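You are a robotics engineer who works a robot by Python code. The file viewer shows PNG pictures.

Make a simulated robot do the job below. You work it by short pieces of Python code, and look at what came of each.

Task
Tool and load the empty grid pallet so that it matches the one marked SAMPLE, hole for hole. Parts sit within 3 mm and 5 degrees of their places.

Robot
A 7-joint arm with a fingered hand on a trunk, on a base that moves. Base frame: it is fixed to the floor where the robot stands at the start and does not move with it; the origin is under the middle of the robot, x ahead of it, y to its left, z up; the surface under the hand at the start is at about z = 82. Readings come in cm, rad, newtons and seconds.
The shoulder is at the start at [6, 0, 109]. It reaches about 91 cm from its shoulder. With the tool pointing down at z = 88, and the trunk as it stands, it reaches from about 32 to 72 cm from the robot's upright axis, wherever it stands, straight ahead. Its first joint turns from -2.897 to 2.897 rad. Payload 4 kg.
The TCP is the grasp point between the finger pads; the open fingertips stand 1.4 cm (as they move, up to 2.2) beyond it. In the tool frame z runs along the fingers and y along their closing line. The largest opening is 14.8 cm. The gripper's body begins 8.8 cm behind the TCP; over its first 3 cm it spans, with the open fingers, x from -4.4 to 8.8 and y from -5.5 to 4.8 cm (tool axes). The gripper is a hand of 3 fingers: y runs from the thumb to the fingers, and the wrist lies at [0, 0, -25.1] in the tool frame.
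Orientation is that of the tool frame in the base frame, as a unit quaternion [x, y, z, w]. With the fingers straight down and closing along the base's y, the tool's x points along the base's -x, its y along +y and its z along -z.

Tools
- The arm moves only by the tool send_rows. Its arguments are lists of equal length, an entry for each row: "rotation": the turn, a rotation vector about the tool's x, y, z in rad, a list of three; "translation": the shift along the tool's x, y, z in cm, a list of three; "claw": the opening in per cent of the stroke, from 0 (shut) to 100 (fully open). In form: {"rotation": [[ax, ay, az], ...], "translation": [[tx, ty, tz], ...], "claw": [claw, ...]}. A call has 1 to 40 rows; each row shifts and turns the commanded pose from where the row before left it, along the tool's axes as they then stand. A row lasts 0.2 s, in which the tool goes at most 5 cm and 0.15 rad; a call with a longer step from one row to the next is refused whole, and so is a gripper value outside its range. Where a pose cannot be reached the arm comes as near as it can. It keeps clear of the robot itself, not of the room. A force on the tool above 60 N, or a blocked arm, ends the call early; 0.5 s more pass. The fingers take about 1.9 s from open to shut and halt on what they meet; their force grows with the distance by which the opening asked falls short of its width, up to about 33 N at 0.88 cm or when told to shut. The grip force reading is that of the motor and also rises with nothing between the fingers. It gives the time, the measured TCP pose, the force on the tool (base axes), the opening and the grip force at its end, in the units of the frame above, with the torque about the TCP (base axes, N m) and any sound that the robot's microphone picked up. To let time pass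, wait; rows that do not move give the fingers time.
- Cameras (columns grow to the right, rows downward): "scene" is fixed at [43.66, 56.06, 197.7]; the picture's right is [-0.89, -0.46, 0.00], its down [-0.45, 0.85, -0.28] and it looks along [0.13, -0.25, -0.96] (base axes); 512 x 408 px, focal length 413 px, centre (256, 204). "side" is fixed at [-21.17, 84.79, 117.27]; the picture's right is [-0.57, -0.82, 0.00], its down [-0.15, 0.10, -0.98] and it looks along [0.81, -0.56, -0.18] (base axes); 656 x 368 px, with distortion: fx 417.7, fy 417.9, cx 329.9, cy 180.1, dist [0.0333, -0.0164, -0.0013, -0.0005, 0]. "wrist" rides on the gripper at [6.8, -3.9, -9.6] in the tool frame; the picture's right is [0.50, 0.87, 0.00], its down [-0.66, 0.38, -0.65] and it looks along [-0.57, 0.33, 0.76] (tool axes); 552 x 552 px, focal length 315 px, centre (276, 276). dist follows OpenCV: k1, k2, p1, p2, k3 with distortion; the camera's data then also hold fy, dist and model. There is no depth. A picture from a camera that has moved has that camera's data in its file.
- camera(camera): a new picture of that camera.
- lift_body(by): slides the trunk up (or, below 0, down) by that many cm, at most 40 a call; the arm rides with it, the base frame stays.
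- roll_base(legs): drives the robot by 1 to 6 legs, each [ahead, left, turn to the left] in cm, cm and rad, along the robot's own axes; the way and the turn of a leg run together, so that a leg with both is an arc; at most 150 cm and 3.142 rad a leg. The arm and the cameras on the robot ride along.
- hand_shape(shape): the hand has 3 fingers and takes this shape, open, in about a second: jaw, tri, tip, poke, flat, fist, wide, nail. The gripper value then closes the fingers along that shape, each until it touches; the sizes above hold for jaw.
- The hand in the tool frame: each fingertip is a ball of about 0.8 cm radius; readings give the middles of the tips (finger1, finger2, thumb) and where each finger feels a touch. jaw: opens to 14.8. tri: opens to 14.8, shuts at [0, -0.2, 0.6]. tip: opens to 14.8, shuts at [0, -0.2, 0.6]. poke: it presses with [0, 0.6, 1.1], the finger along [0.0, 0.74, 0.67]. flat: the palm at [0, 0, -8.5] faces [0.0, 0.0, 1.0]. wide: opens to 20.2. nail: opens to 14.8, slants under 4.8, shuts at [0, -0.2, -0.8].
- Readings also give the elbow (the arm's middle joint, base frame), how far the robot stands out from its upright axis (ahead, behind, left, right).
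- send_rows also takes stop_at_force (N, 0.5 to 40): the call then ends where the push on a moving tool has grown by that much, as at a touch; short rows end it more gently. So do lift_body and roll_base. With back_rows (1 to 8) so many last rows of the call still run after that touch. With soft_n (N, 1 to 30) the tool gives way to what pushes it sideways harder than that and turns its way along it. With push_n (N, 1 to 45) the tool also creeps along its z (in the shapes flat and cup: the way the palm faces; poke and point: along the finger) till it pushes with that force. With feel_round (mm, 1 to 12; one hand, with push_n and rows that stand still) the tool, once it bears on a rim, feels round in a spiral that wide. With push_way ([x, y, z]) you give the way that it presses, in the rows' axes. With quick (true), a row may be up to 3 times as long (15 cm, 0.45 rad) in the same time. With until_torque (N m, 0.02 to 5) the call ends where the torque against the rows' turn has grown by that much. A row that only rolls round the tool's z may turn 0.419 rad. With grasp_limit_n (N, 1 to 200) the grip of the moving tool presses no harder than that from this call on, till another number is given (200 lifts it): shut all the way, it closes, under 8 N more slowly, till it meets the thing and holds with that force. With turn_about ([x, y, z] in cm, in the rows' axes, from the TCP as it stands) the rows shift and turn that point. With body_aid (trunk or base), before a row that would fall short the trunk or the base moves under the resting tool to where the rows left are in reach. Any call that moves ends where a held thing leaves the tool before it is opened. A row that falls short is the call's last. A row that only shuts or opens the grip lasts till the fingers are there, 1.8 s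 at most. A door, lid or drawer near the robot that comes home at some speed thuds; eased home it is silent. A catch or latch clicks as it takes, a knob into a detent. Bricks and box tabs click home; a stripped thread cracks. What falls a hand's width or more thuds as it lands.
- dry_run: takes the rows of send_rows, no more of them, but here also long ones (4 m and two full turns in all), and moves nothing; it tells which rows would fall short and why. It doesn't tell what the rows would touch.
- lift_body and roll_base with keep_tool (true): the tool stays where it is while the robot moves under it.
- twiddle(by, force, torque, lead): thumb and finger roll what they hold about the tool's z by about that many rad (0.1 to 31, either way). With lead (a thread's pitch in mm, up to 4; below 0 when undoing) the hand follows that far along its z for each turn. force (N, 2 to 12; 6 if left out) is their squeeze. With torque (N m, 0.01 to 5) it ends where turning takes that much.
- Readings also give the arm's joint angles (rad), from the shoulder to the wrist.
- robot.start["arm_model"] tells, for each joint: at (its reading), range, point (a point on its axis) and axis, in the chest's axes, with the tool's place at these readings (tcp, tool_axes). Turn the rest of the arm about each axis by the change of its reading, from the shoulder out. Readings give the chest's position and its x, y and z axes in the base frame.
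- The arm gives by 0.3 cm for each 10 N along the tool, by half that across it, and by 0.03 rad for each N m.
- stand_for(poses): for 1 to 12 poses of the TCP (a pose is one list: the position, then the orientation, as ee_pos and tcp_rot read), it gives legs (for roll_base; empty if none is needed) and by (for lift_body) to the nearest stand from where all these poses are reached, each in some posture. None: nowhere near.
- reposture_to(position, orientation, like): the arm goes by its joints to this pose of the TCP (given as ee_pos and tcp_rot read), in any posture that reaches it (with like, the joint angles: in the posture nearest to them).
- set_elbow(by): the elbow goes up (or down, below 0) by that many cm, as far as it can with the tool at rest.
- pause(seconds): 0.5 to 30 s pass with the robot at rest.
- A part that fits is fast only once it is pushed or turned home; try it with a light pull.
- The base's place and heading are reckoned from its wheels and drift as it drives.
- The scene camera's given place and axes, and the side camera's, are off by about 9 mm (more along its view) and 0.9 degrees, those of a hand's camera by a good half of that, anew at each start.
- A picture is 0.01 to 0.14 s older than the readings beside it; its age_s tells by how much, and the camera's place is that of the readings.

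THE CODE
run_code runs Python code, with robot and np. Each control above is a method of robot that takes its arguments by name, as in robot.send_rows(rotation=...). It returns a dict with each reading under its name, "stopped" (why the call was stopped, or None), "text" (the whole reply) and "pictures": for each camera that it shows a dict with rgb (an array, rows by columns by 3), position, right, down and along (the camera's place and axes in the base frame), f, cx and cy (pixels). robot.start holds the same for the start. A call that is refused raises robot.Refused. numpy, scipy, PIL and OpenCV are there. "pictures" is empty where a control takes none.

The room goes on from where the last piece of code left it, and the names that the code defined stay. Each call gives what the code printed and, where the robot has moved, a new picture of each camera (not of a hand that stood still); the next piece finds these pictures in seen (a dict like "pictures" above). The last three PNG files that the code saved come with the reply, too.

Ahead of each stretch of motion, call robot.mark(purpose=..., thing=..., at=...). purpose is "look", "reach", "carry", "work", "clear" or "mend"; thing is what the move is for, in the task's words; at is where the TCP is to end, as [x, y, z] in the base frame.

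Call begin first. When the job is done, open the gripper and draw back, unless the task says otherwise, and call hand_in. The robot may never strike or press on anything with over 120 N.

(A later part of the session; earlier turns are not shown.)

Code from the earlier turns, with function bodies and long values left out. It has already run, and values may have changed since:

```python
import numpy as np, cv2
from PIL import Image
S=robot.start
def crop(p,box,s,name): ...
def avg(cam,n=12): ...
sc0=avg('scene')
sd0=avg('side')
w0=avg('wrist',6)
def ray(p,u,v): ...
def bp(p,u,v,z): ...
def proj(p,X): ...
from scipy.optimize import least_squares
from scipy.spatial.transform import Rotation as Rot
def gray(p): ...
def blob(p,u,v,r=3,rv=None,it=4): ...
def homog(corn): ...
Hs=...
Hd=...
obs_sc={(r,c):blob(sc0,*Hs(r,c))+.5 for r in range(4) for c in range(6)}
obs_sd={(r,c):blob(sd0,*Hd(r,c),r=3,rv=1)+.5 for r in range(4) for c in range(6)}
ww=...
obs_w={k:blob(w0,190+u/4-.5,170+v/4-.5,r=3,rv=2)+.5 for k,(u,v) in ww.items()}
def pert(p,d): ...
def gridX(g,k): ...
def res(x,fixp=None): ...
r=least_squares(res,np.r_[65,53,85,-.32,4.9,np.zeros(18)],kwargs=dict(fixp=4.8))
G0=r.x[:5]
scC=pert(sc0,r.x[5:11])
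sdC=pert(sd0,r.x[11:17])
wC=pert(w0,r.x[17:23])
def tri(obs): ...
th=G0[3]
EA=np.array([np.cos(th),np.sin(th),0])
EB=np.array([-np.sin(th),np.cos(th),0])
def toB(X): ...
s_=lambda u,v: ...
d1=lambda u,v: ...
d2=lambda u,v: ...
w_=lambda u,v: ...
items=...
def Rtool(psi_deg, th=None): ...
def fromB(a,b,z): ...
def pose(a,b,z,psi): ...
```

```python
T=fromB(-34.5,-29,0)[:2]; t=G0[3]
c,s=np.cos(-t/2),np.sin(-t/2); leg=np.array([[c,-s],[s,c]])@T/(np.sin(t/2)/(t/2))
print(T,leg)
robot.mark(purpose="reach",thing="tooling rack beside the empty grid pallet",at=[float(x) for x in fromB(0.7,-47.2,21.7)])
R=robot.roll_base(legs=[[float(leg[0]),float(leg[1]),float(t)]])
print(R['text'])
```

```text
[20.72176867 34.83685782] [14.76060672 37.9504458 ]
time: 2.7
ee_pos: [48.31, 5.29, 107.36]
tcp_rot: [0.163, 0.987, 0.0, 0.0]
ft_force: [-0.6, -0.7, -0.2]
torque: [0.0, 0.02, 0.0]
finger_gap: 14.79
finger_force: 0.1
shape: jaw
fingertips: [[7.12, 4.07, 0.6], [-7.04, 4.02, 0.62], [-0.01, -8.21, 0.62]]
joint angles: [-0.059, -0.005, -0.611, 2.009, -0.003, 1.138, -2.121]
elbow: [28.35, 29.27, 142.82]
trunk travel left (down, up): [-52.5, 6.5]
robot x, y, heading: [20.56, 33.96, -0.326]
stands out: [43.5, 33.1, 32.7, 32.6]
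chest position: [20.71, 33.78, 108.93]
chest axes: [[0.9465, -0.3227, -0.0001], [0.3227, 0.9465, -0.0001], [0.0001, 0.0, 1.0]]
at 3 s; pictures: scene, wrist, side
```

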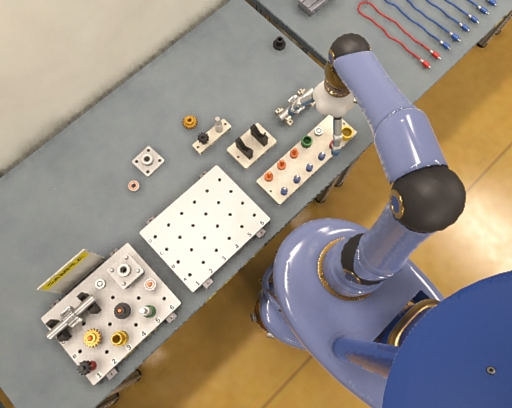

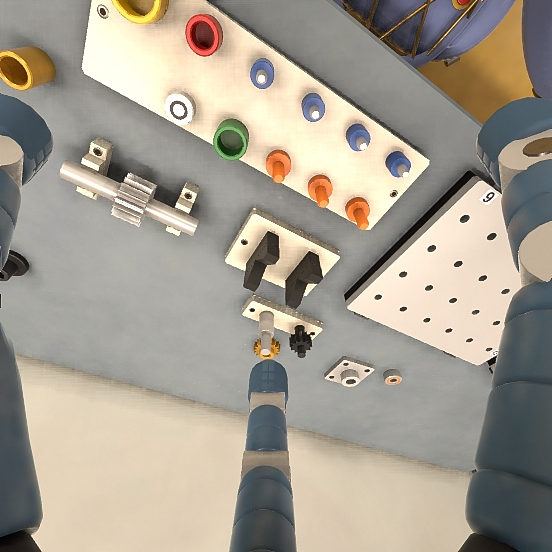

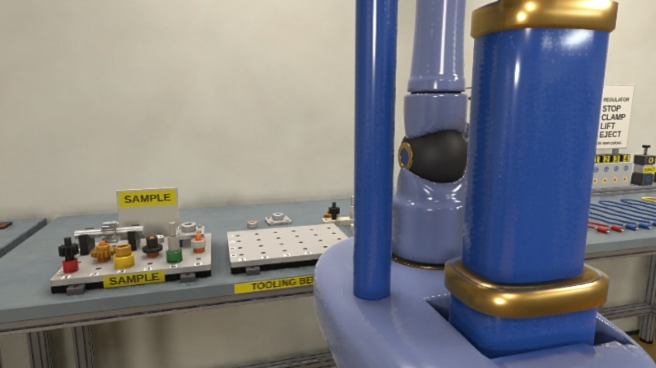

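```python
import pickle
LOG=[]
ST={'R':R,'claw':100.}
def snap(tag,n=3):
    rs=[robot.camera(camera='wrist') for i in range(n)]
    p=dict(rs[-1]['pictures']['wrist']); p['rgbf']=np.mean([q['pictures']['wrist']['rgb'].astype(np.float32) for q in rs],0); p['rgb']=np.clip(p['rgbf']+.5,0,255).astype(np.uint8)
    r=rs[-1] if 'ee_pos' in rs[-1] else ST['R']
    p['tcp']=np.array(r['ee_pos']); p['q']=np.array(r['tcp_rot']); p['tips']=np.array(r['fingertips']); p['tag']=tag; p['joints']=r['joint angles']
    LOG.append(p); return p
r_=robot.camera(camera='wrist'); print(r_['text']); print({k:v for k,v in r_.items() if k not in('pictures','text')})
p=snap('w1'); print({k:v for k,v in p.items() if k not in('rgb','rgbf')})
Rt=Rot.from_quat(p['q']).as_matrix(); print(Rt.T@(p['position']-p['tcp']), Rt.T@p['right'],Rt.T@p['down'],Rt.T@p['along'])
crop(p,(40,0,440,260),3.2,'a.png'); crop(p,(210,170,520,410),4,'b.png')
```

```text
taken
{'stopped': None, 'taken': ''}
{'position': array([ 40.47,   3.81, 116.88]), 'right': array([-1.941e-01,  9.810e-01, -7.000e-04]), 'down': array([0.7426, 0.1473, 0.6533]), 'along': array([ 0.641 ,  0.1263, -0.7571]), 'f': 314.7, 'cx': 276.0, 'cy': 276.0, 'age_s': 0.018, 'tcp': array([ 48.31,   5.29, 107.36]), 'q': array([0.163, 0.987, 0.   , 0.   ]), 'tips': array([[ 7.12,  4.07,  0.6 ],
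       [-7.04,  4.02,  0.62],
       [-0.01, -8.21,  0.62]]), 'tag': 'w1', 'joints': [-0.059, -0.005, -0.611, 2.009, -0.003, 1.138, -2.121]}
[ 6.94784873 -3.92216752 -9.52      ] [4.99209266e-01 8.66502117e-01 7.00000000e-04] [-0.65580823  0.3782428  -0.6533    ] [-0.56635509  0.32569096  0.7571    ]
at 3 s; pictures: a.png, b.png
```

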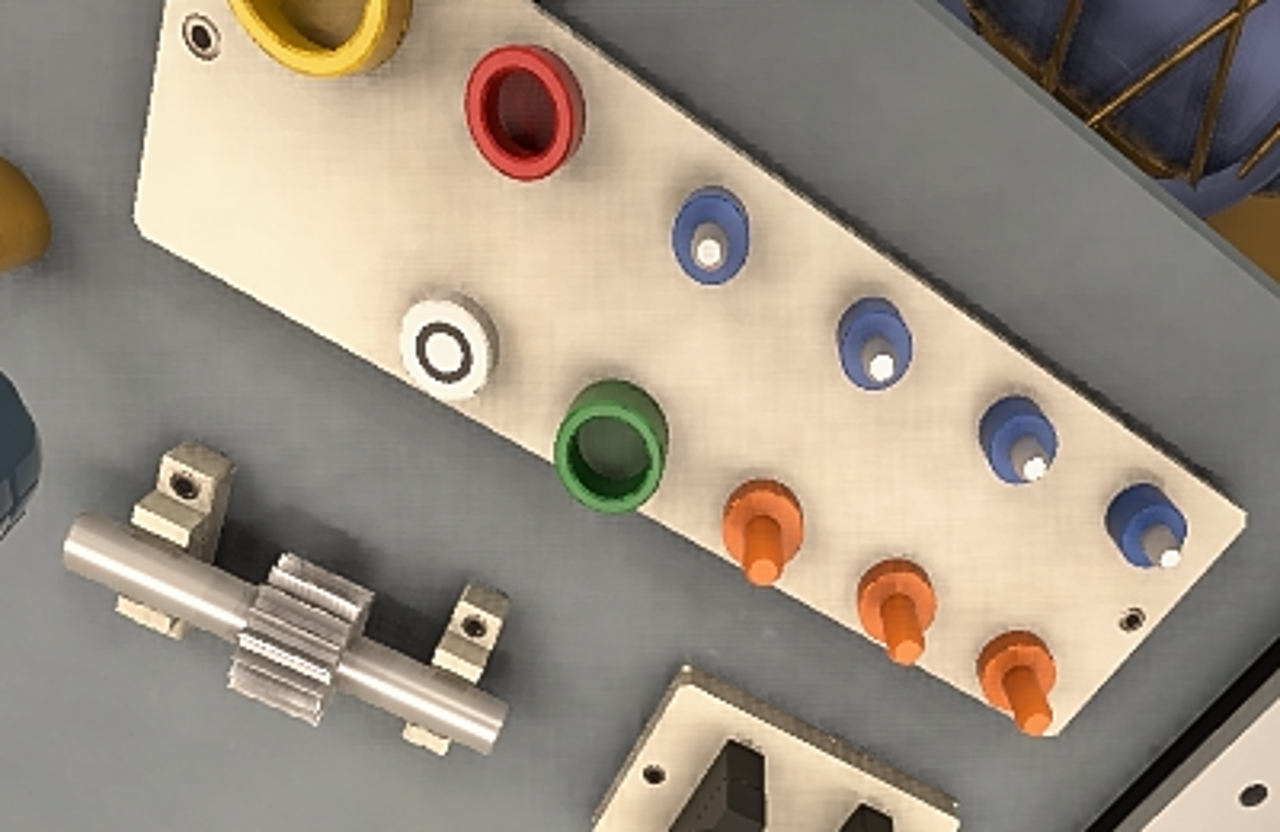

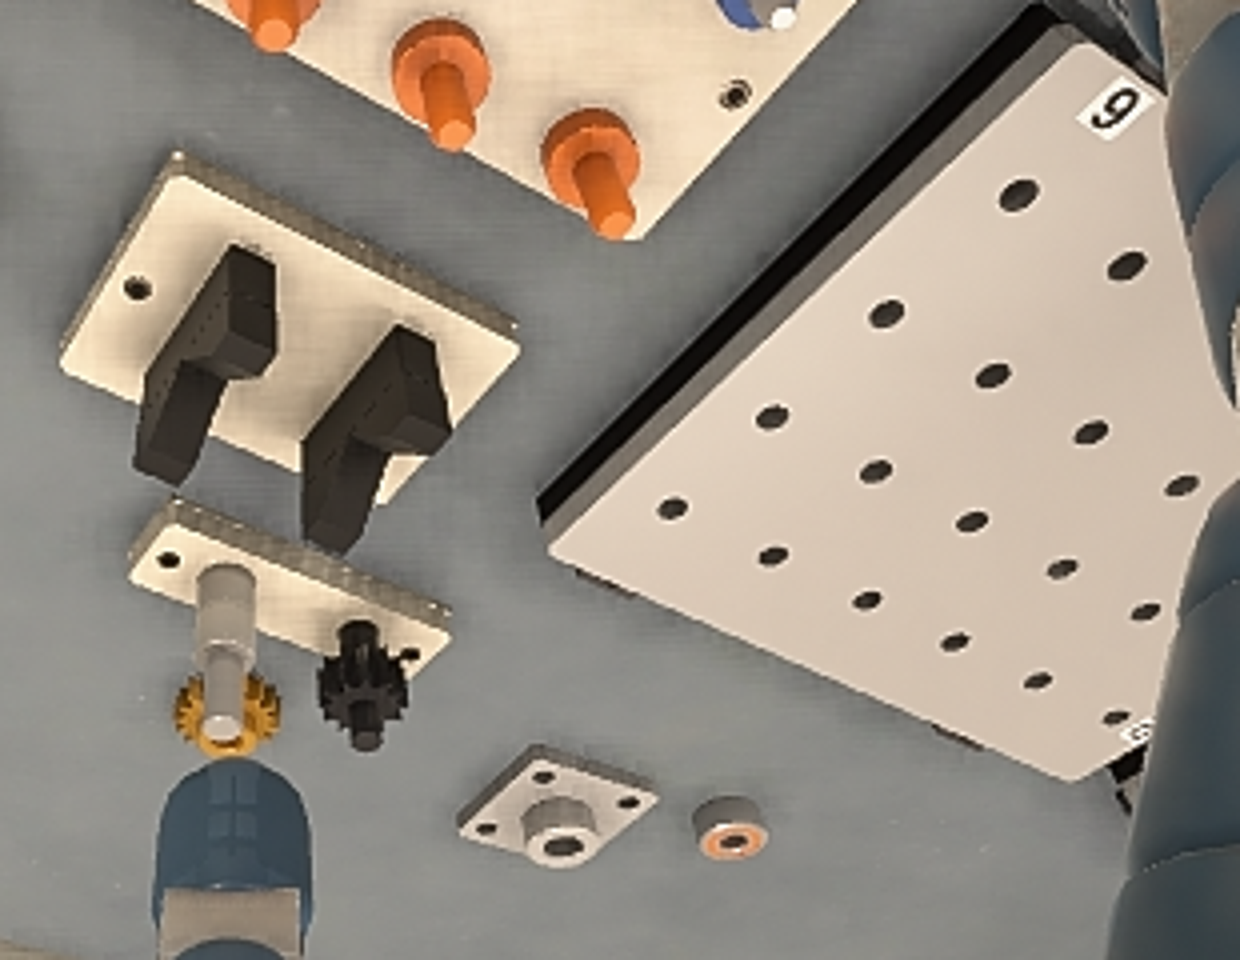

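```python
from scipy.spatial.transform import Slerp
ST['cp']=np.array(R['ee_pos']); ST['cR']=Rot.from_quat(R['tcp_rot'])
def brief(r):
    return dict(stop=r['stopped'],B=toB(np.array(r['ee_pos'])).round(2).tolist(),F=r['ft_force'],T=r['torque'],gap=r['finger_gap'],gf=r['finger_force'])
def rows_to(ps,Rs,p0,R0):
    rot=[];tr=[]
    for p,Rr in zip(ps,Rs):
        tr.append([float(x) for x in R0.inv().apply(p-p0)]); rot.append([float(x) for x in (R0.inv()*Rr).as_rotvec()]); p0,R0=p,Rr
    return rot,tr
def path(wps,R1=None,v=3.0,w=0.12,blend=2.0,nmin=2,rs=(0,1)):
    P=[ST['cp']]+[np.array(x,float) for x in wps]; R0=ST['cR']; R1=R1 or R0
    pts=[P[0]]
    for i in range(1,len(P)-1):
        d0=P[i]-P[i-1]; d1=P[i+1]-P[i]; l0,l1=np.linalg.norm(d0),np.linalg.norm(d1)
        if l0<1e-6 or l1<1e-6: continue
        b0=min(blend,l0/2); b1=min(blend,l1/2); A=P[i]-d0/l0*b0; C=P[i]+d1/l1*b1
        for t in np.linspace(0,1,9): pts.append((1-t)**2*A+2*t*(1-t)*P[i]+t*t*C)
    pts.append(P[-1]); pts=np.array(pts); s=np.r_[0,np.cumsum(np.linalg.norm(np.diff(pts,axis=0),axis=1)+1e-9)]
    ang=(R0.inv()*R1).magnitude()
    n=int(max(nmin,np.ceil(s[-1]/v*1.35),np.ceil(ang/w*1.35/(rs[1]-rs[0])))); n=min(n,40)
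    t=np.arange(1,n+1)/n; u=0.7*(t*t*(3-2*t))+0.3*t
    ps=[np.array([np.interp(x*s[-1],s,pts[:,k]) for k in range(3)]) for x in u]
    sl=Slerp([0,1],Rot.concatenate([R0,R1])); Rs=[sl(float(np.clip((x-rs[0])/(rs[1]-rs[0]),0,1))) for x in u]
    return ps,Rs
def send(ps,Rs,claw=None,show=True,**kw):
    rot,tr=rows_to(ps,Rs,ST['cp'],ST['cR'])
    cl=[float(ST['claw'] if claw is None else claw)]*len(ps) if np.ndim(claw)==0 else [float(c) for c in claw]
    r=robot.send_rows(rotation=rot,translation=tr,claw=cl,**kw)
    ST['R']=r; ST['claw']=cl[-1]
    if r['stopped'] or any(k in kw for k in('push_n','soft_n')):
        ST['cp']=np.array(r['ee_pos']); ST['cR']=Rs[-1]
    else: ST['cp']=ps[-1]; ST['cR']=Rs[-1]
    if show: print(brief(r))
    return r
def move(wps,R1=None,claw=None,v=3.0,blend=2.0,nmin=2,rs=(0,1),**kw):
    ps,Rs=path(wps,R1,v=v,blend=blend,nmin=nmin,rs=rs); return send(ps,Rs,claw,**kw)
def gapc(g): return float(np.clip(g/14.8*100,0,100))
def mark(purpose,thing,X): robot.mark(purpose=purpose,thing=thing,at=[round(float(x),2) for x in X])
mark('reach','orange locating pin',fromB(5.5,-35,0.5))
r=move([fromB(4.5,-36.5,12)],Rtool(30),claw=gapc(5),v=2.5); print(r['text']); print(ST['cp'])
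p=snap('w2'); crop(p,(0,0,552,552),2.2,'a.png')
```

```text
{'stop': None, 'B': [4.25, -36.48, 11.89], 'F': [0.2, 0.7, -0.7], 'T': [0.0, -0.03, 0.02], 'gap': 5.03, 'gf': 0.1}
time: 5.0
ee_pos: [54.93, 15.16, 97.46]
tcp_rot: [0.163, 0.987, -0.001, 0.0]
ft_force: [0.2, 0.7, -0.7]
torque: [0.0, -0.03, 0.02]
finger_gap: 5.03
finger_force: 0.1
shape: jaw
fingertips: [[2.52, 1.54, 0.47], [-2.54, 1.54, 0.51], [0.03, -3.27, 0.54]]
joint angles: [-0.216, 0.112, -0.436, 2.227, 0.063, 0.815, -1.833]
elbow: [33.14, 29.45, 141.86]
joints allow a turn about the tool's z of: [5.934, -1.222]
trunk travel left (down, up): [-52.5, 6.5]
robot x, y, heading: [20.53, 33.92, -0.326]
stands out: [44.9, 33.1, 32.7, 32.6]
chest position: [20.67, 33.75, 108.93]
chest axes: [[0.9466, -0.3225, 0.0001], [0.3225, 0.9466, -0.0001], [0.0, 0.0001, 1.0]]
[55.16082493 15.05804583 97.56532518]
at 5 s; pictures: scene, wrist, side, a.png
```

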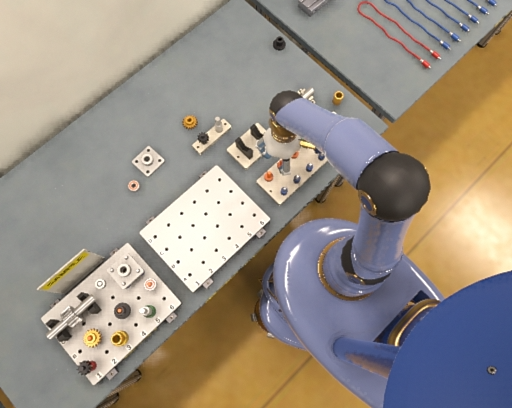

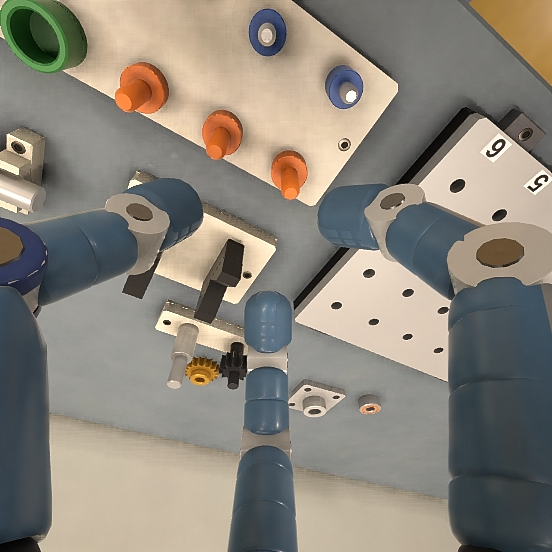

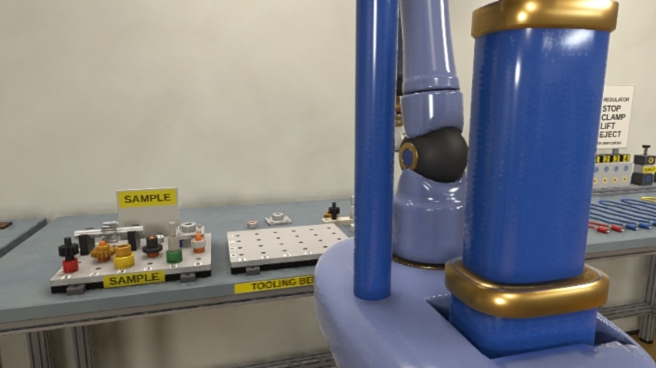

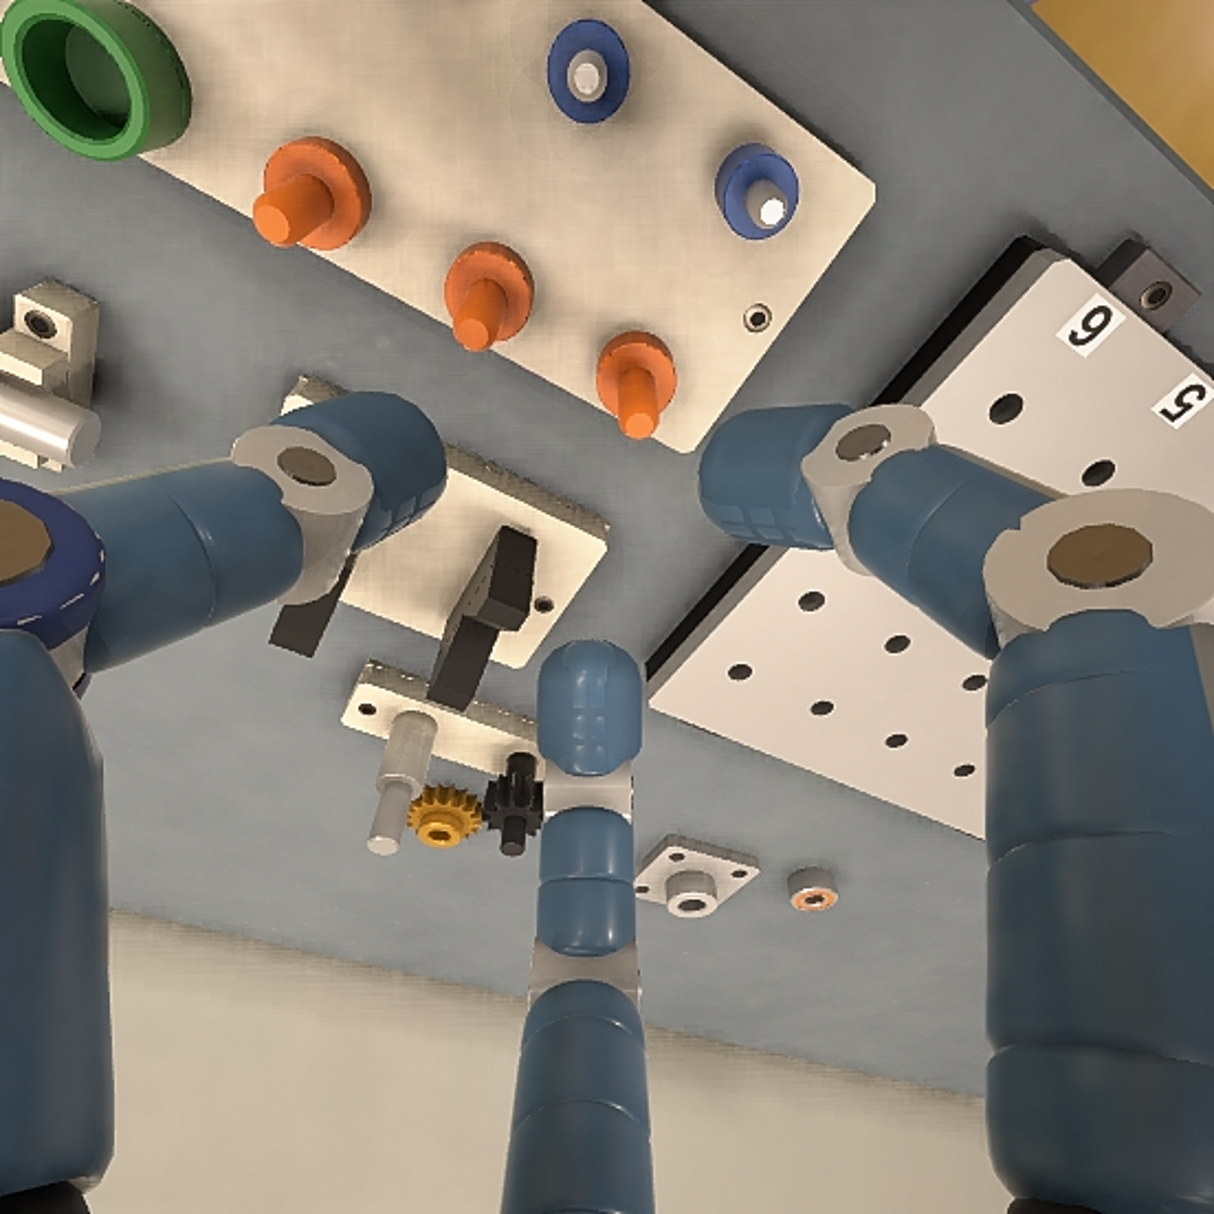

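```python
from scipy.ndimage import map_coordinates, label
# nominal hand camera in tool frame
C0=np.array([6.8,-3.9,-9.6]); 
_al=np.array([-0.5670,0.3273,0.7559]); _rt=np.array([0.5,0.866,0]); _al/=np.linalg.norm(_al); _rt-=_al*(_rt@_al); _rt/=np.linalg.norm(_rt)
RC0=np.c_[_rt,np.cross(_al,_rt),_al]
for p in LOG+[dict(w0,tcp=np.array(S['ee_pos']),q=np.array(S['tcp_rot']))]:
    Rt=Rot.from_quat(p['q']).as_matrix(); print((Rt.T@(p['position']-p['tcp'])).round(2),(Rt.T@p['along']).round(4))
def overlay(p,curves,box,s,name,pts=None):
    im=np.array(Image.fromarray(p['rgb']).crop(box).resize((int((box[2]-box[0])*s),int((box[3]-box[1])*s)),Image.BICUBIC)).copy()
    for c in curves:
        for u,v in (np.atleast_2d(c)-box[:2])*s:
            if 0<=u<im.shape[1] and 0<=v<im.shape[0]: cv2.circle(im,(int(u),int(v)),1,(255,0,255),-1)
    if pts is not None:
        for u,v in (np.atleast_2d(pts)-box[:2])*s: cv2.circle(im,(int(u),int(v)),2,(0,255,0),-1)
    Image.fromarray(im).save(name)
def toolcam(he):
    Rm=RC0@Rot.from_rotvec(he[3:]).as_matrix()
    return dict(position=C0+he[:3],right=Rm[:,0],down=Rm[:,1],along=Rm[:,2],f=314.7,cx=276.,cy=276.)
def ball(cam,c,r,n=60):
    d=c-cam['position']; L=np.linalg.norm(d); d=d/L; e=np.cross(d,[0,0,1.]); e/=np.linalg.norm(e); f=np.cross(d,e); t=np.linspace(0,2*np.pi,n)
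    return proj(cam,c-d*r*r/L+r*np.sqrt(1-r*r/L/L)*(np.outer(np.cos(t),e)+np.outer(np.sin(t),f)))
tc=toolcam(np.zeros(6)); p=LOG[1]
overlay(p,[ball(tc,t,.8) for t in p['tips']],(90,150,450,400),3.5,'a.png')
p=LOG[0]
overlay(p,[ball(tc,t,.8) for t in p['tips']],(0,70,552,430),2.3,'b.png')
```

```text
[ 6.95 -3.92 -9.52] [-0.5664  0.3257  0.7571]
[ 6.82 -3.94 -9.6 ] [-0.5659  0.3282  0.7564]
[ 6.86 -3.7  -9.74] [-0.5673  0.3277  0.7555]
at 5 s; pictures: a.png, b.png
```

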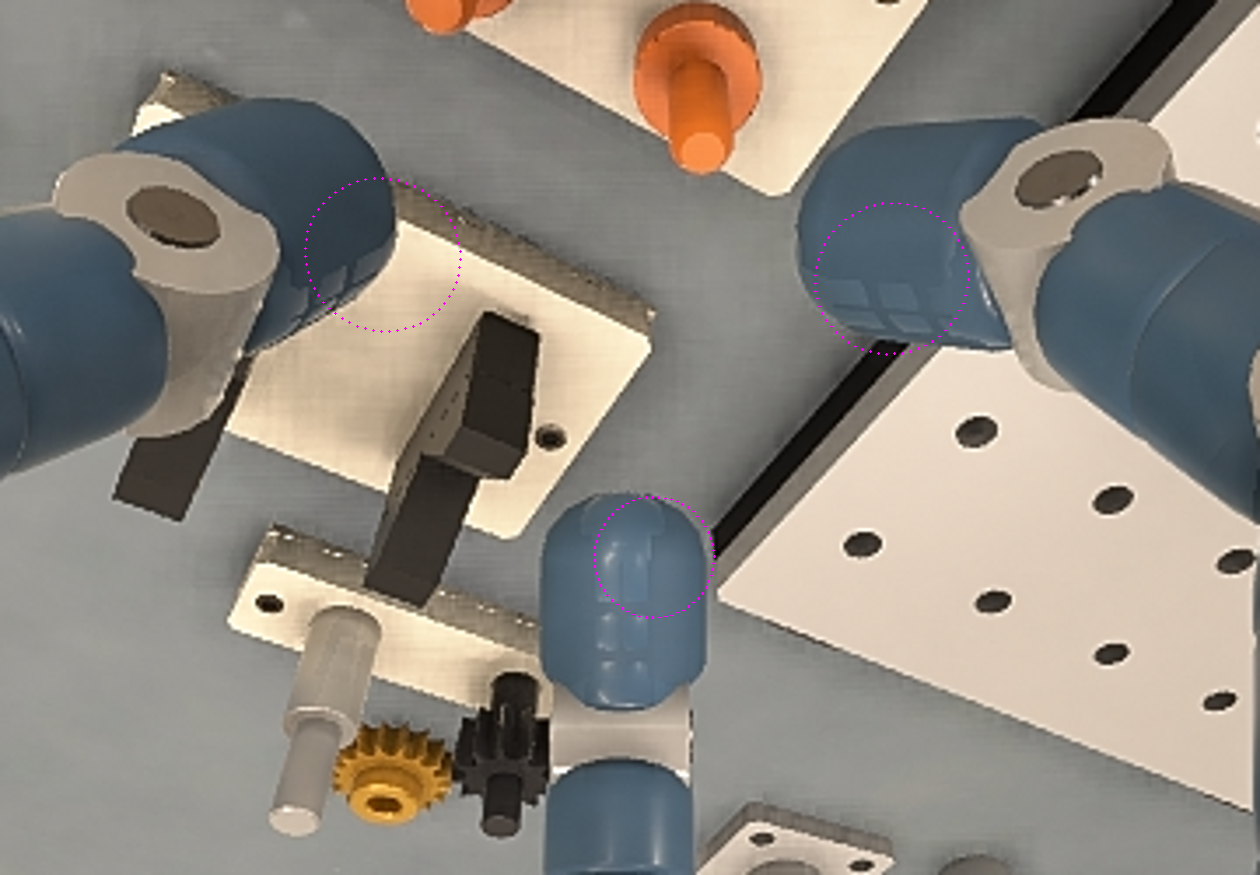

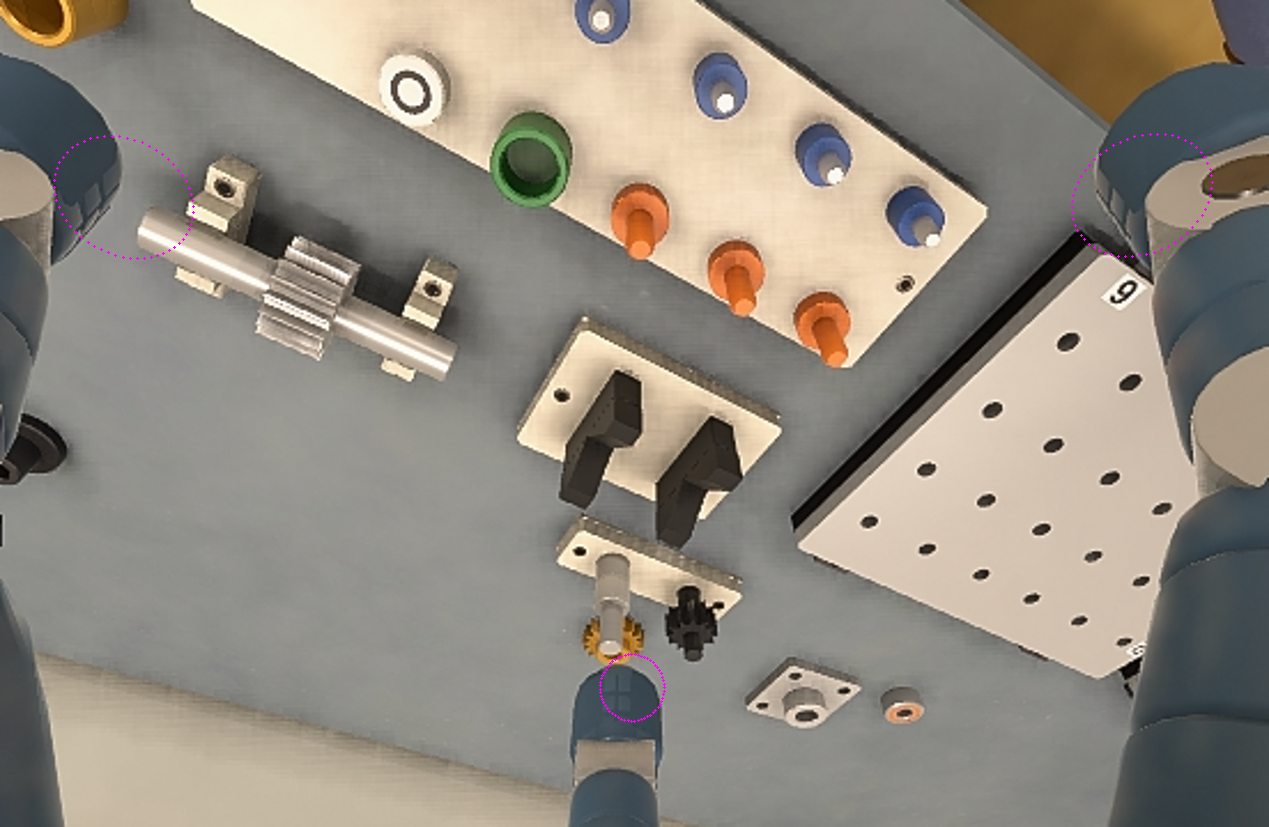

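```python
def fuse(p):
    Rc=Rot.from_matrix(np.c_[p['right'],p['down'],p['along']]@RC0.T); Rq=Rot.from_quat(p['q'])
    Rm=Rot.concatenate([Rc,Rq]).mean(); p['TR']=Rm; p['Tp']=0.5*(p['tcp']+p['position']-Rm.apply(C0))
def camof(p,he=None,d=None):
    he=HE if he is None else he; d=p.get('d',np.zeros(6)) if d is None else d
    Rm=(Rot.from_rotvec(d[3:])*p['TR']).as_matrix(); Rc=Rm@RC0@Rot.from_rotvec(he[3:]).as_matrix()
    return dict(position=p['Tp']+d[:3]+Rm@(C0+he[:3]),right=Rc[:,0],down=Rc[:,1],along=Rc[:,2],f=314.7,cx=276.,cy=276.)
def samp(img,uv): return map_coordinates(img,[uv[...,1]-.5,uv[...,0]-.5],order=1,mode='nearest')
TT=np.linspace(0,2*np.pi,32,endpoint=False)
def circ(X,r,t=TT): return np.array(X)+r*np.c_[np.cos(t),np.sin(t),0*t]
def hole(p,cam,X,r=0.42,search=6,mincon=45):
    "centre of a dark disc near the projection of X"
    g=gray(p); c=proj(cam,X)[0]; e=proj(cam,circ(X,r))-c; R_=np.abs(e).max()
    if (X-cam['position'])@cam['along']<3 or not(R_+4<c[0]<548-R_ and R_+4<c[1]<548-R_): return None
    best=None; sh=np.mgrid[-search:search+1,-search:search+1].reshape(2,-1).T.astype(float)
    inn=np.r_[e*.6,e*.3]; out=e*1.45+np.sign(e)*.7
    I=samp(g,c+sh[:,None,:]+inn); O=samp(g,c+sh[:,None,:]+out)
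    sc=np.percentile(O,10,axis=1)-np.percentile(I,80,axis=1); k=sc.argmax()
    if sc[k]<mincon: return None
    c=c+sh[k]; s=np.linspace(.45,1.6,47)
    for it in range(3):
        V=samp(g,c+e[:,None,:]*s[None,:,None]); lo=np.median(V[:,:5]); hi=V[:,-6:].mean(1)
        if hi.min()-lo<mincon: return None
        rho=s[0]+np.clip((hi[:,None]-V)/(hi[:,None]-lo),-.3,1.3).mean(1)*(s[-1]-s[0])
        A=np.c_[np.ones(32),np.cos(TT),np.sin(TT)]; co=np.linalg.lstsq(A,rho,rcond=None)[0]
        c=c+co[1]*e[0]+co[2]*e[8]
    if np.std(rho-A@co)>.09: return None
    return c,co[0]*r
for p in LOG: fuse(p); p['obs']={}
HE=np.r_[RC0[:,0]*.3,0,.006,0]; G=G0.copy()
LM={'rs1':fromB(2.05,-32.55,-1.15),'rs2':fromB(2.05,-63.2,-1.15),'vs1':fromB(16.3,-33.1,-1.1),'vs2':fromB(16.3,-41.6,-1.1),'ps1':fromB(26.7,-26.6,-1.1),'ps2':fromB(26.7,-37.4,-1.1)}
for p in LOG:
    cam=camof(p)
    overlay(p,[proj(cam,circ(gridX(G,(i,j)),.42)) for i in range(4) for j in range(6)]+[proj(cam,circ(X,.3)) for X in LM.values()],(0,0,552,450),2.2,p['tag']+'.png')
```

```text
at 5 s; pictures: w1.png, w2.png
```

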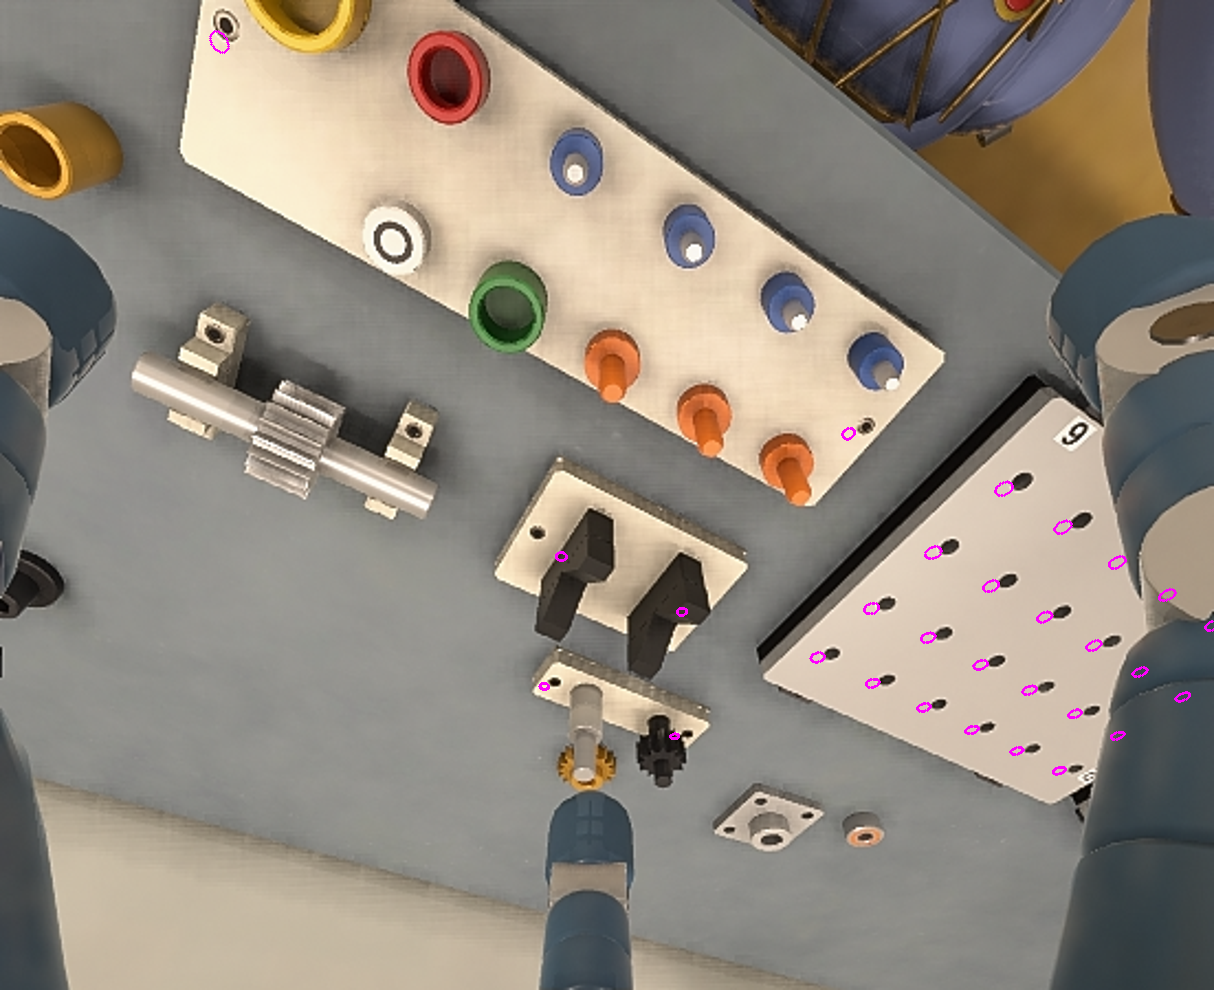

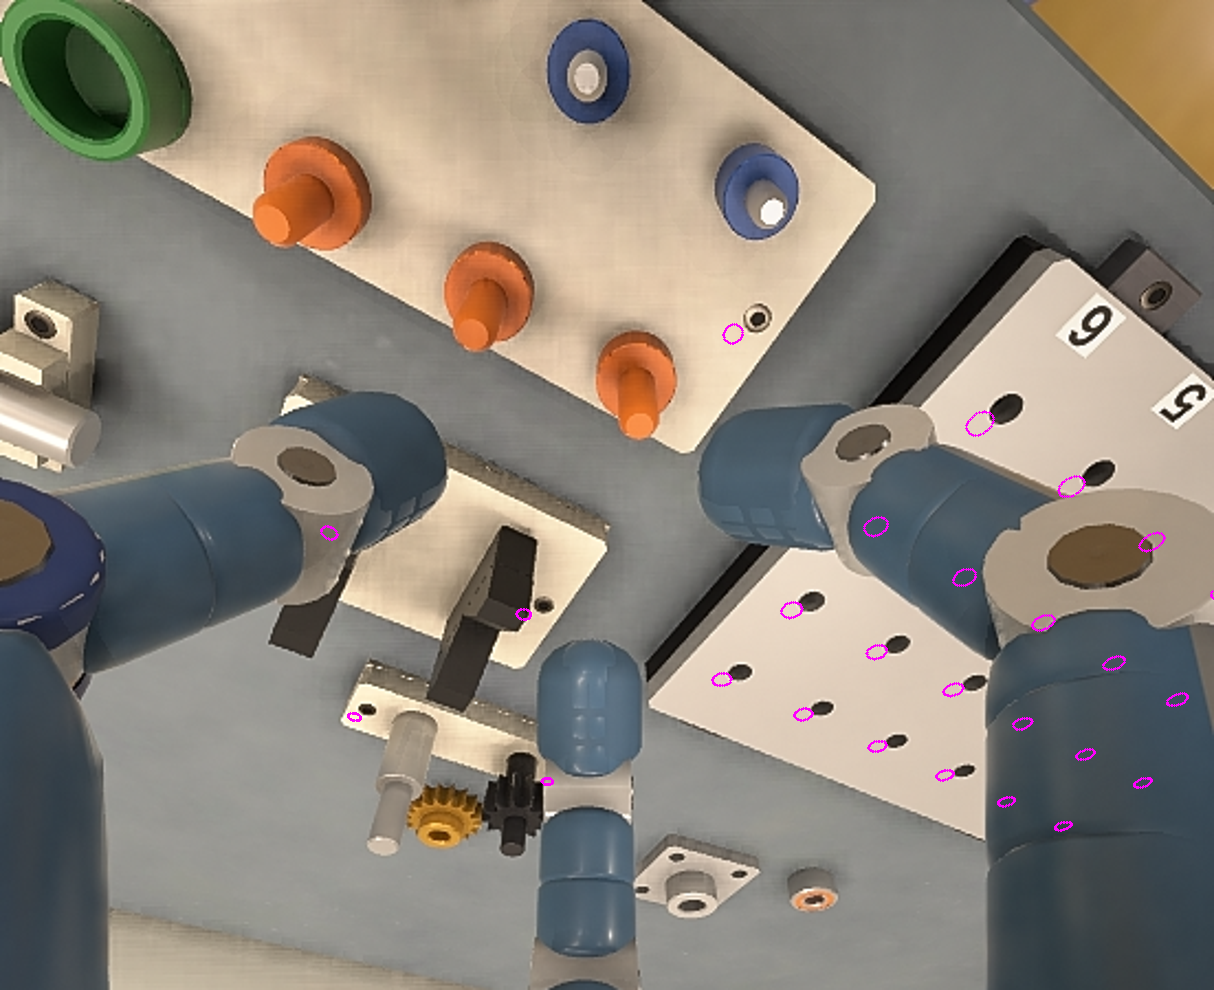

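```python
GS={0:G0[:4].copy(),1:G0[:4]+np.array([-.35,.6,0,0])}; PITCH=4.8; EP=1
def B2W(X,g=None):
    g=GS[EP] if g is None else g; X=np.asarray(X,float); c,s=np.cos(g[3]),np.sin(g[3])
    return g[:3]+X@np.array([[c,s,0],[-s,c,0],[0,0,1]])
def W2B(X,g=None):
    g=GS[EP] if g is None else g; c,s=np.cos(g[3]),np.sin(g[3])
    return (np.asarray(X,float)-g[:3])@np.array([[c,s,0],[-s,c,0],[0,0,1]]).T
def fromB(a,b,z): return B2W([a,b,z])
toB=W2B
def Rtool(psi): return Rot.from_euler('z',np.radians(psi-30)+GS[EP][3])*Rot.from_quat([0,1,0,0])
LM={'rs1':[2.05,-32.55,-1.15],'rs2':[2.05,-63.2,-1.15],'vs1':[16.3,-33.1,-1.1],'vs2':[16.3,-42.9,-1.1],'ps1':[26.7,-26.6,-1.1],'ps2':[26.7,-37.4,-1.1]}
LM={k:np.array(v) for k,v in LM.items()}; LMR={k:.25 for k in LM}; LM0={k:v.copy() for k,v in LM.items()}
def lmB(k,pitch=None,lm=None):
    pitch=pitch or PITCH; lm=lm or LM
    return np.array([k[0]*pitch,-k[1]*pitch,0.]) if isinstance(k,tuple) else lm[k]
def detect(p,search=6,skip=()):
    cam=camof(p); g=GS[p['ep']]; p['obs']={}; p['rad']={}
    for k in [(i,j) for i in range(4) for j in range(6)]+list(LM):
        if k in skip: continue
        h=hole(p,cam,B2W(lmB(k),g),.42 if isinstance(k,tuple) else LMR[k],search)
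        if h is not None: p['obs'][k]=h[0]; p['rad'][k]=h[1]
p0=dict(w0,tcp=np.array(S['ee_pos']),q=np.array(S['tcp_rot']),tips=np.array(S['fingertips']),tag='w0',ep=0); fuse(p0)
for p in LOG: p['ep']=1
LOG.insert(0,p0)
for p in LOG: detect(p); print(p['tag'],list(p['obs']),np.round(list(p['rad'].values()),2))
HEP=[] # extra hand-eye constraints
def BA(pics,fixhe=False,fixp=None,sp=.06,sr=.0012,verbose=True):
    global HE,PITCH
    eps=sorted({p['ep'] for p in pics}); lk=[k for k in LM if any(k in p['obs'] for p in pics)]
    x0=np.r_[HE,PITCH,np.concatenate([GS[e] for e in eps]),np.concatenate([LM[k] for k in lk]) if lk else [],np.concatenate([p.get('d',np.zeros(6)) for p in pics])]
    he0=HE.copy()
    def un(x):
        i=7+4*len(eps); j=i+3*len(lk)
        return x[:6],x[6],dict(zip(eps,x[7:i].reshape(-1,4))),dict(LM,**dict(zip(lk,x[i:j].reshape(-1,3)))),x[j:].reshape(-1,6)
    def f(x,parts=False):
        he,pt,gs,lm,ds=un(x); out=[]; per=[]
        for p,d in zip(pics,ds):
            if p['obs']:
                X=B2W(np.array([lmB(k,pt,lm) for k in p['obs']]),gs[p['ep']]); e=proj(camof(p,he,d),X)-np.array(list(p['obs'].values())); out.append(e.ravel()/.2); per.append(e)
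            else: per.append(np.zeros((0,2)))
            out+= [d[:3]/sp,d[3:]/sr]
        out+=[(he-he0)/1e-5] if fixhe else [he[:3]/.3,he[3:]/.007]+[np.atleast_1d(c(he,gs)) for c in HEP]
        out+=[(lm[k]-LM0[k])/.5 for k in lk]
        out.append([(pt-fixp)/1e-4 if fixp else (pt-4.83)/.03])
        return per if parts else np.concatenate(out)
    r=least_squares(f,x0,loss='soft_l1',f_scale=2.,x_scale='jac')
    he,pt,gs,lm,ds=un(r.x); HE=he.copy(); PITCH=pt; GS.update({e:g.copy() for e,g in gs.items()}); LM.update(lm)
    for p,d in zip(pics,ds): p['d']=d.copy()
    if verbose:
        sd=np.sqrt(np.diag(np.linalg.pinv(r.jac.T@r.jac)))
        print('HE',he.round(4),'sd',sd[:6].round(4),'pitch',round(pt,3),sd[6].round(3)); print({e:g.round(4) for e,g in gs.items()})
        for p,e in zip(pics,f(r.x,True)): print(p['tag'],len(e),'rms',np.sqrt((e**2).mean()).round(2) if len(e) else 0,'max',np.abs(e).max().round(2) if len(e) else 0,p['d'][:3].round(2),(p['d'][3:]*1e3).round(1))
BA(LOG)
for p in LOG: detect(p,3)
BA(LOG); print({k:v.round(2) for k,v in LM.items()})
```

```text
w0 [(0, 3), (0, 4), (0, 5), (1, 2), (1, 3), (1, 4), (1, 5), (2, 3), (2, 4), (2, 5), (3, 3), (3, 4), (3, 5), 'rs2'] [0.46 0.45 0.46 0.45 0.44 0.45 0.45 0.45 0.46 0.44 0.43 0.44 0.46 0.26]
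w1 [(0, 4), (0, 5), (1, 2), (1, 3), (1, 4), (1, 5), (2, 1), (2, 2), (2, 3), (2, 5), (3, 0), (3, 1), (3, 2), (3, 3), (3, 4), (3, 5)] [0.52 0.51 0.51 0.51 0.51 0.51 0.49 0.49 0.51 0.51 0.48 0.48 0.48 0.5
 0.49 0.5 ]
w2 [(0, 4), (0, 5), (2, 3), (2, 4), (2, 5), (3, 2), (3, 3), (3, 4), (3, 5)] [0.52 0.52 0.51 0.53 0.52 0.51 0.52 0.52 0.53]
HE [-0.     -0.0001 -0.      0.0045  0.001  -0.0015] sd [0.3    0.3    0.3    0.0013 0.0036 0.0042] pitch 4.811 0.021
{0: array([62.547 , 50.8785, 85.5029, -0.3303]), 1: array([62.0789, 51.2839, 85.401 , -0.3269])}
w0 14 rms 0.13 max 0.28 [-0. -0. -0.] [ 0.2 -0.  -0. ]
w1 16 rms 0.07 max 0.2 [-0.01  0.    0.  ] [ 0.1  0.  -0. ]
w2 9 rms 0.05 max 0.09 [ 0.01 -0.   -0.  ] [-0.4  0.2  0.1]
HE [-0.     -0.     -0.      0.0044  0.001  -0.0015] sd [0.3    0.3    0.3    0.0012 0.0036 0.0042] pitch 4.811 0.021
{0: array([62.565 , 50.8821, 85.5115, -0.3308]), 1: array([62.0796, 51.2793, 85.4064, -0.3269])}
w0 17 rms 0.11 max 0.26 [-0.  0. -0.] [ 0.3 -0.1 -0. ]
w1 16 rms 0.07 max 0.19 [-0.01  0.    0.  ] [ 0.1  0.1 -0. ]
w2 8 rms 0.05 max 0.08 [ 0.01 -0.   -0.  ] [-0.4  0.2  0.1]
{'rs1': array([  2.05, -32.55,  -1.15]), 'rs2': array([  2.11, -63.48,  -1.27]), 'vs1': array([ 16.3, -33.1,  -1.1]), 'vs2': array([ 16.3, -42.9,  -1.1]), 'ps1': array([ 26.7, -26.6,  -1.1]), 'ps2': array([ 26.7, -37.4,  -1.1])}
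at 5 s; pictures: none, as the robot has not moved
```

```python
def edge_along(img,c,dirs,r0,r1,n=120):
    s=np.linspace(r0,r1,n); V=np.stack([samp(img[...,k],c+dirs[:,None,:]*s[None,:,None]) for k in range(3)],-1)
    g=np.linalg.norm(V[:,4:]-V[:,:-4],axis=-1); k=g.argmax(1); return c+dirs*s[k+2][:,None]
def tipedges(p,c,a0,a1,r0,r1):
    a=np.radians(np.linspace(a0,a1,25)); return edge_along(p['rgbf'],np.array(c,float),np.c_[np.cos(a),np.sin(a)],r0,r1)
w1,w2=LOG[1],LOG[2]
E=[(w2,2,tipedges(w2,(173,209),-100,50,22,36)),(w2,0,tipedges(w2,(347,217),110,255,22,36)),(w2,1,tipedges(w2,(268,314),-175,-5,17,28)),
   (w1,2,tipedges(w1,(15,135),-90,40,28,46)),(w1,0,tipedges(w1,(517,135),150,265,28,46)),(w1,1,tipedges(w1,(268,378),-175,-5,14,23))]
az={0:30,1:150,2:270}
def ell_dist(cam,c,i,w,rho,uv):
    a=np.radians(az[i]); lat=np.array([-np.sin(a),np.cos(a),0]); M=np.eye(3)/rho+(1/w-1/rho)*np.outer(lat,lat)
    d=np.array([ray(cam,*q) for q in uv])@M; d/=np.linalg.norm(d,axis=1)[:,None]; o=M@(c-cam['position'])
    return (np.linalg.norm(np.cross(d,o),axis=1)-1)*rho
def ft(x):
    he=np.r_[x[:3],x[7:10]]; cam=toolcam(he); out=[]
    for p,i,uv in E:
        a=np.radians(az[i]); c=p['tips'][i]+x[5]*np.array([np.cos(a),np.sin(a),0])+np.array([0,0,x[6]])
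        out.append(ell_dist(cam,c,i,x[3],x[4],uv)/.04)
    return np.concatenate(out+[x[:3]/.3,x[5:7]/np.array([.15,.15]),(x[7:]-HE[3:])/np.array([.0012,.0036,.004])])
rr=least_squares(ft,np.r_[0,0,0,1.1,.9,0,0,HE[3:]],loss='soft_l1'); print(rr.x.round(3),np.sqrt(np.mean(ft(rr.x)**2))*.04, np.sqrt(np.diag(np.linalg.inv(rr.jac.T@rr.jac))).round(3))
print([ (ft(rr.x)[25*k:25*k+25]*.04).round(2) for k in range(6)])
overlay(w2,[],(90,150,450,400),3.5,'a.png',np.vstack([e[2] for e in E[:3]])); overlay(w1,[],(0,70,552,430),2.3,'b.png',np.vstack([e[2] for e in E[3:]]))
```

```text
[-0.442  0.961  0.636  1.015 -0.863  0.125 -0.076  0.006 -0.018 -0.011] 0.07056411668098406 [0.045 0.057 0.179 0.015 0.046 0.05  0.176 0.002 0.004 0.002]
[array([-0.15, -0.13, -0.11, -0.09, -0.07, -0.04, -0.02, -0.02,  0.01,
        0.03,  0.03,  0.04,  0.04,  0.05,  0.04,  0.05,  0.04,  0.03,
        0.03,  0.  , -0.02, -0.02, -0.  ,  0.01,  0.  ]), array([ 0.1 ,  0.08,  0.02,  0.04,  0.02,  0.  , -0.01, -0.01, -0.02,
       -0.  , -0.01,  0.04,  0.04,  0.02,  0.02, -0.15, -0.11, -0.1 ,
       -0.11, -0.12, -0.15, -0.2 , -0.23, -0.1 , -0.13]), array([ 0.01, -0.02, -0.02, -0.02, -0.04, -0.04, -0.05, -0.05, -0.05,
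       -0.06, -0.04, -0.02, -0.01, -0.02,  0.01, -0.05, -0.05, -0.03,
       -0.04, -0.03, -0.02, -0.13, -0.12, -0.09, -0.02]), array([-0.  , -0.  ,  0.01,  0.02,  0.03,  0.02,  0.02,  0.03,  0.03,
        0.03,  0.02,  0.01,  0.  ,  0.01, -0.  , -0.01, -0.03, -0.01,
       -0.05, -0.06, -0.06, -0.06, -0.02, -0.04, -0.07]), array([-0.08, -0.08,  0.04, -0.05, -0.06, -0.02, -0.03, -0.01,  0.  ,
        0.01, -0.24,  0.03,  0.05,  0.06,  0.07,  0.07,  0.08,  0.08,
        0.09,  0.09,  0.09,  0.09,  0.08,  0.08,  0.08]), array([-0.  ,  0.03,  0.06,  0.05,  0.05,  0.08,  0.07,  0.08,  0.11,
        0.08,  0.07, -0.17, -0.06,  0.04,  0.04,  0.06,  0.09,  0.09,
        0.07,  0.05,  0.04,  0.02,  0.01,  0.01, -0.02])]
at 5 s; pictures: a.png, b.png
```

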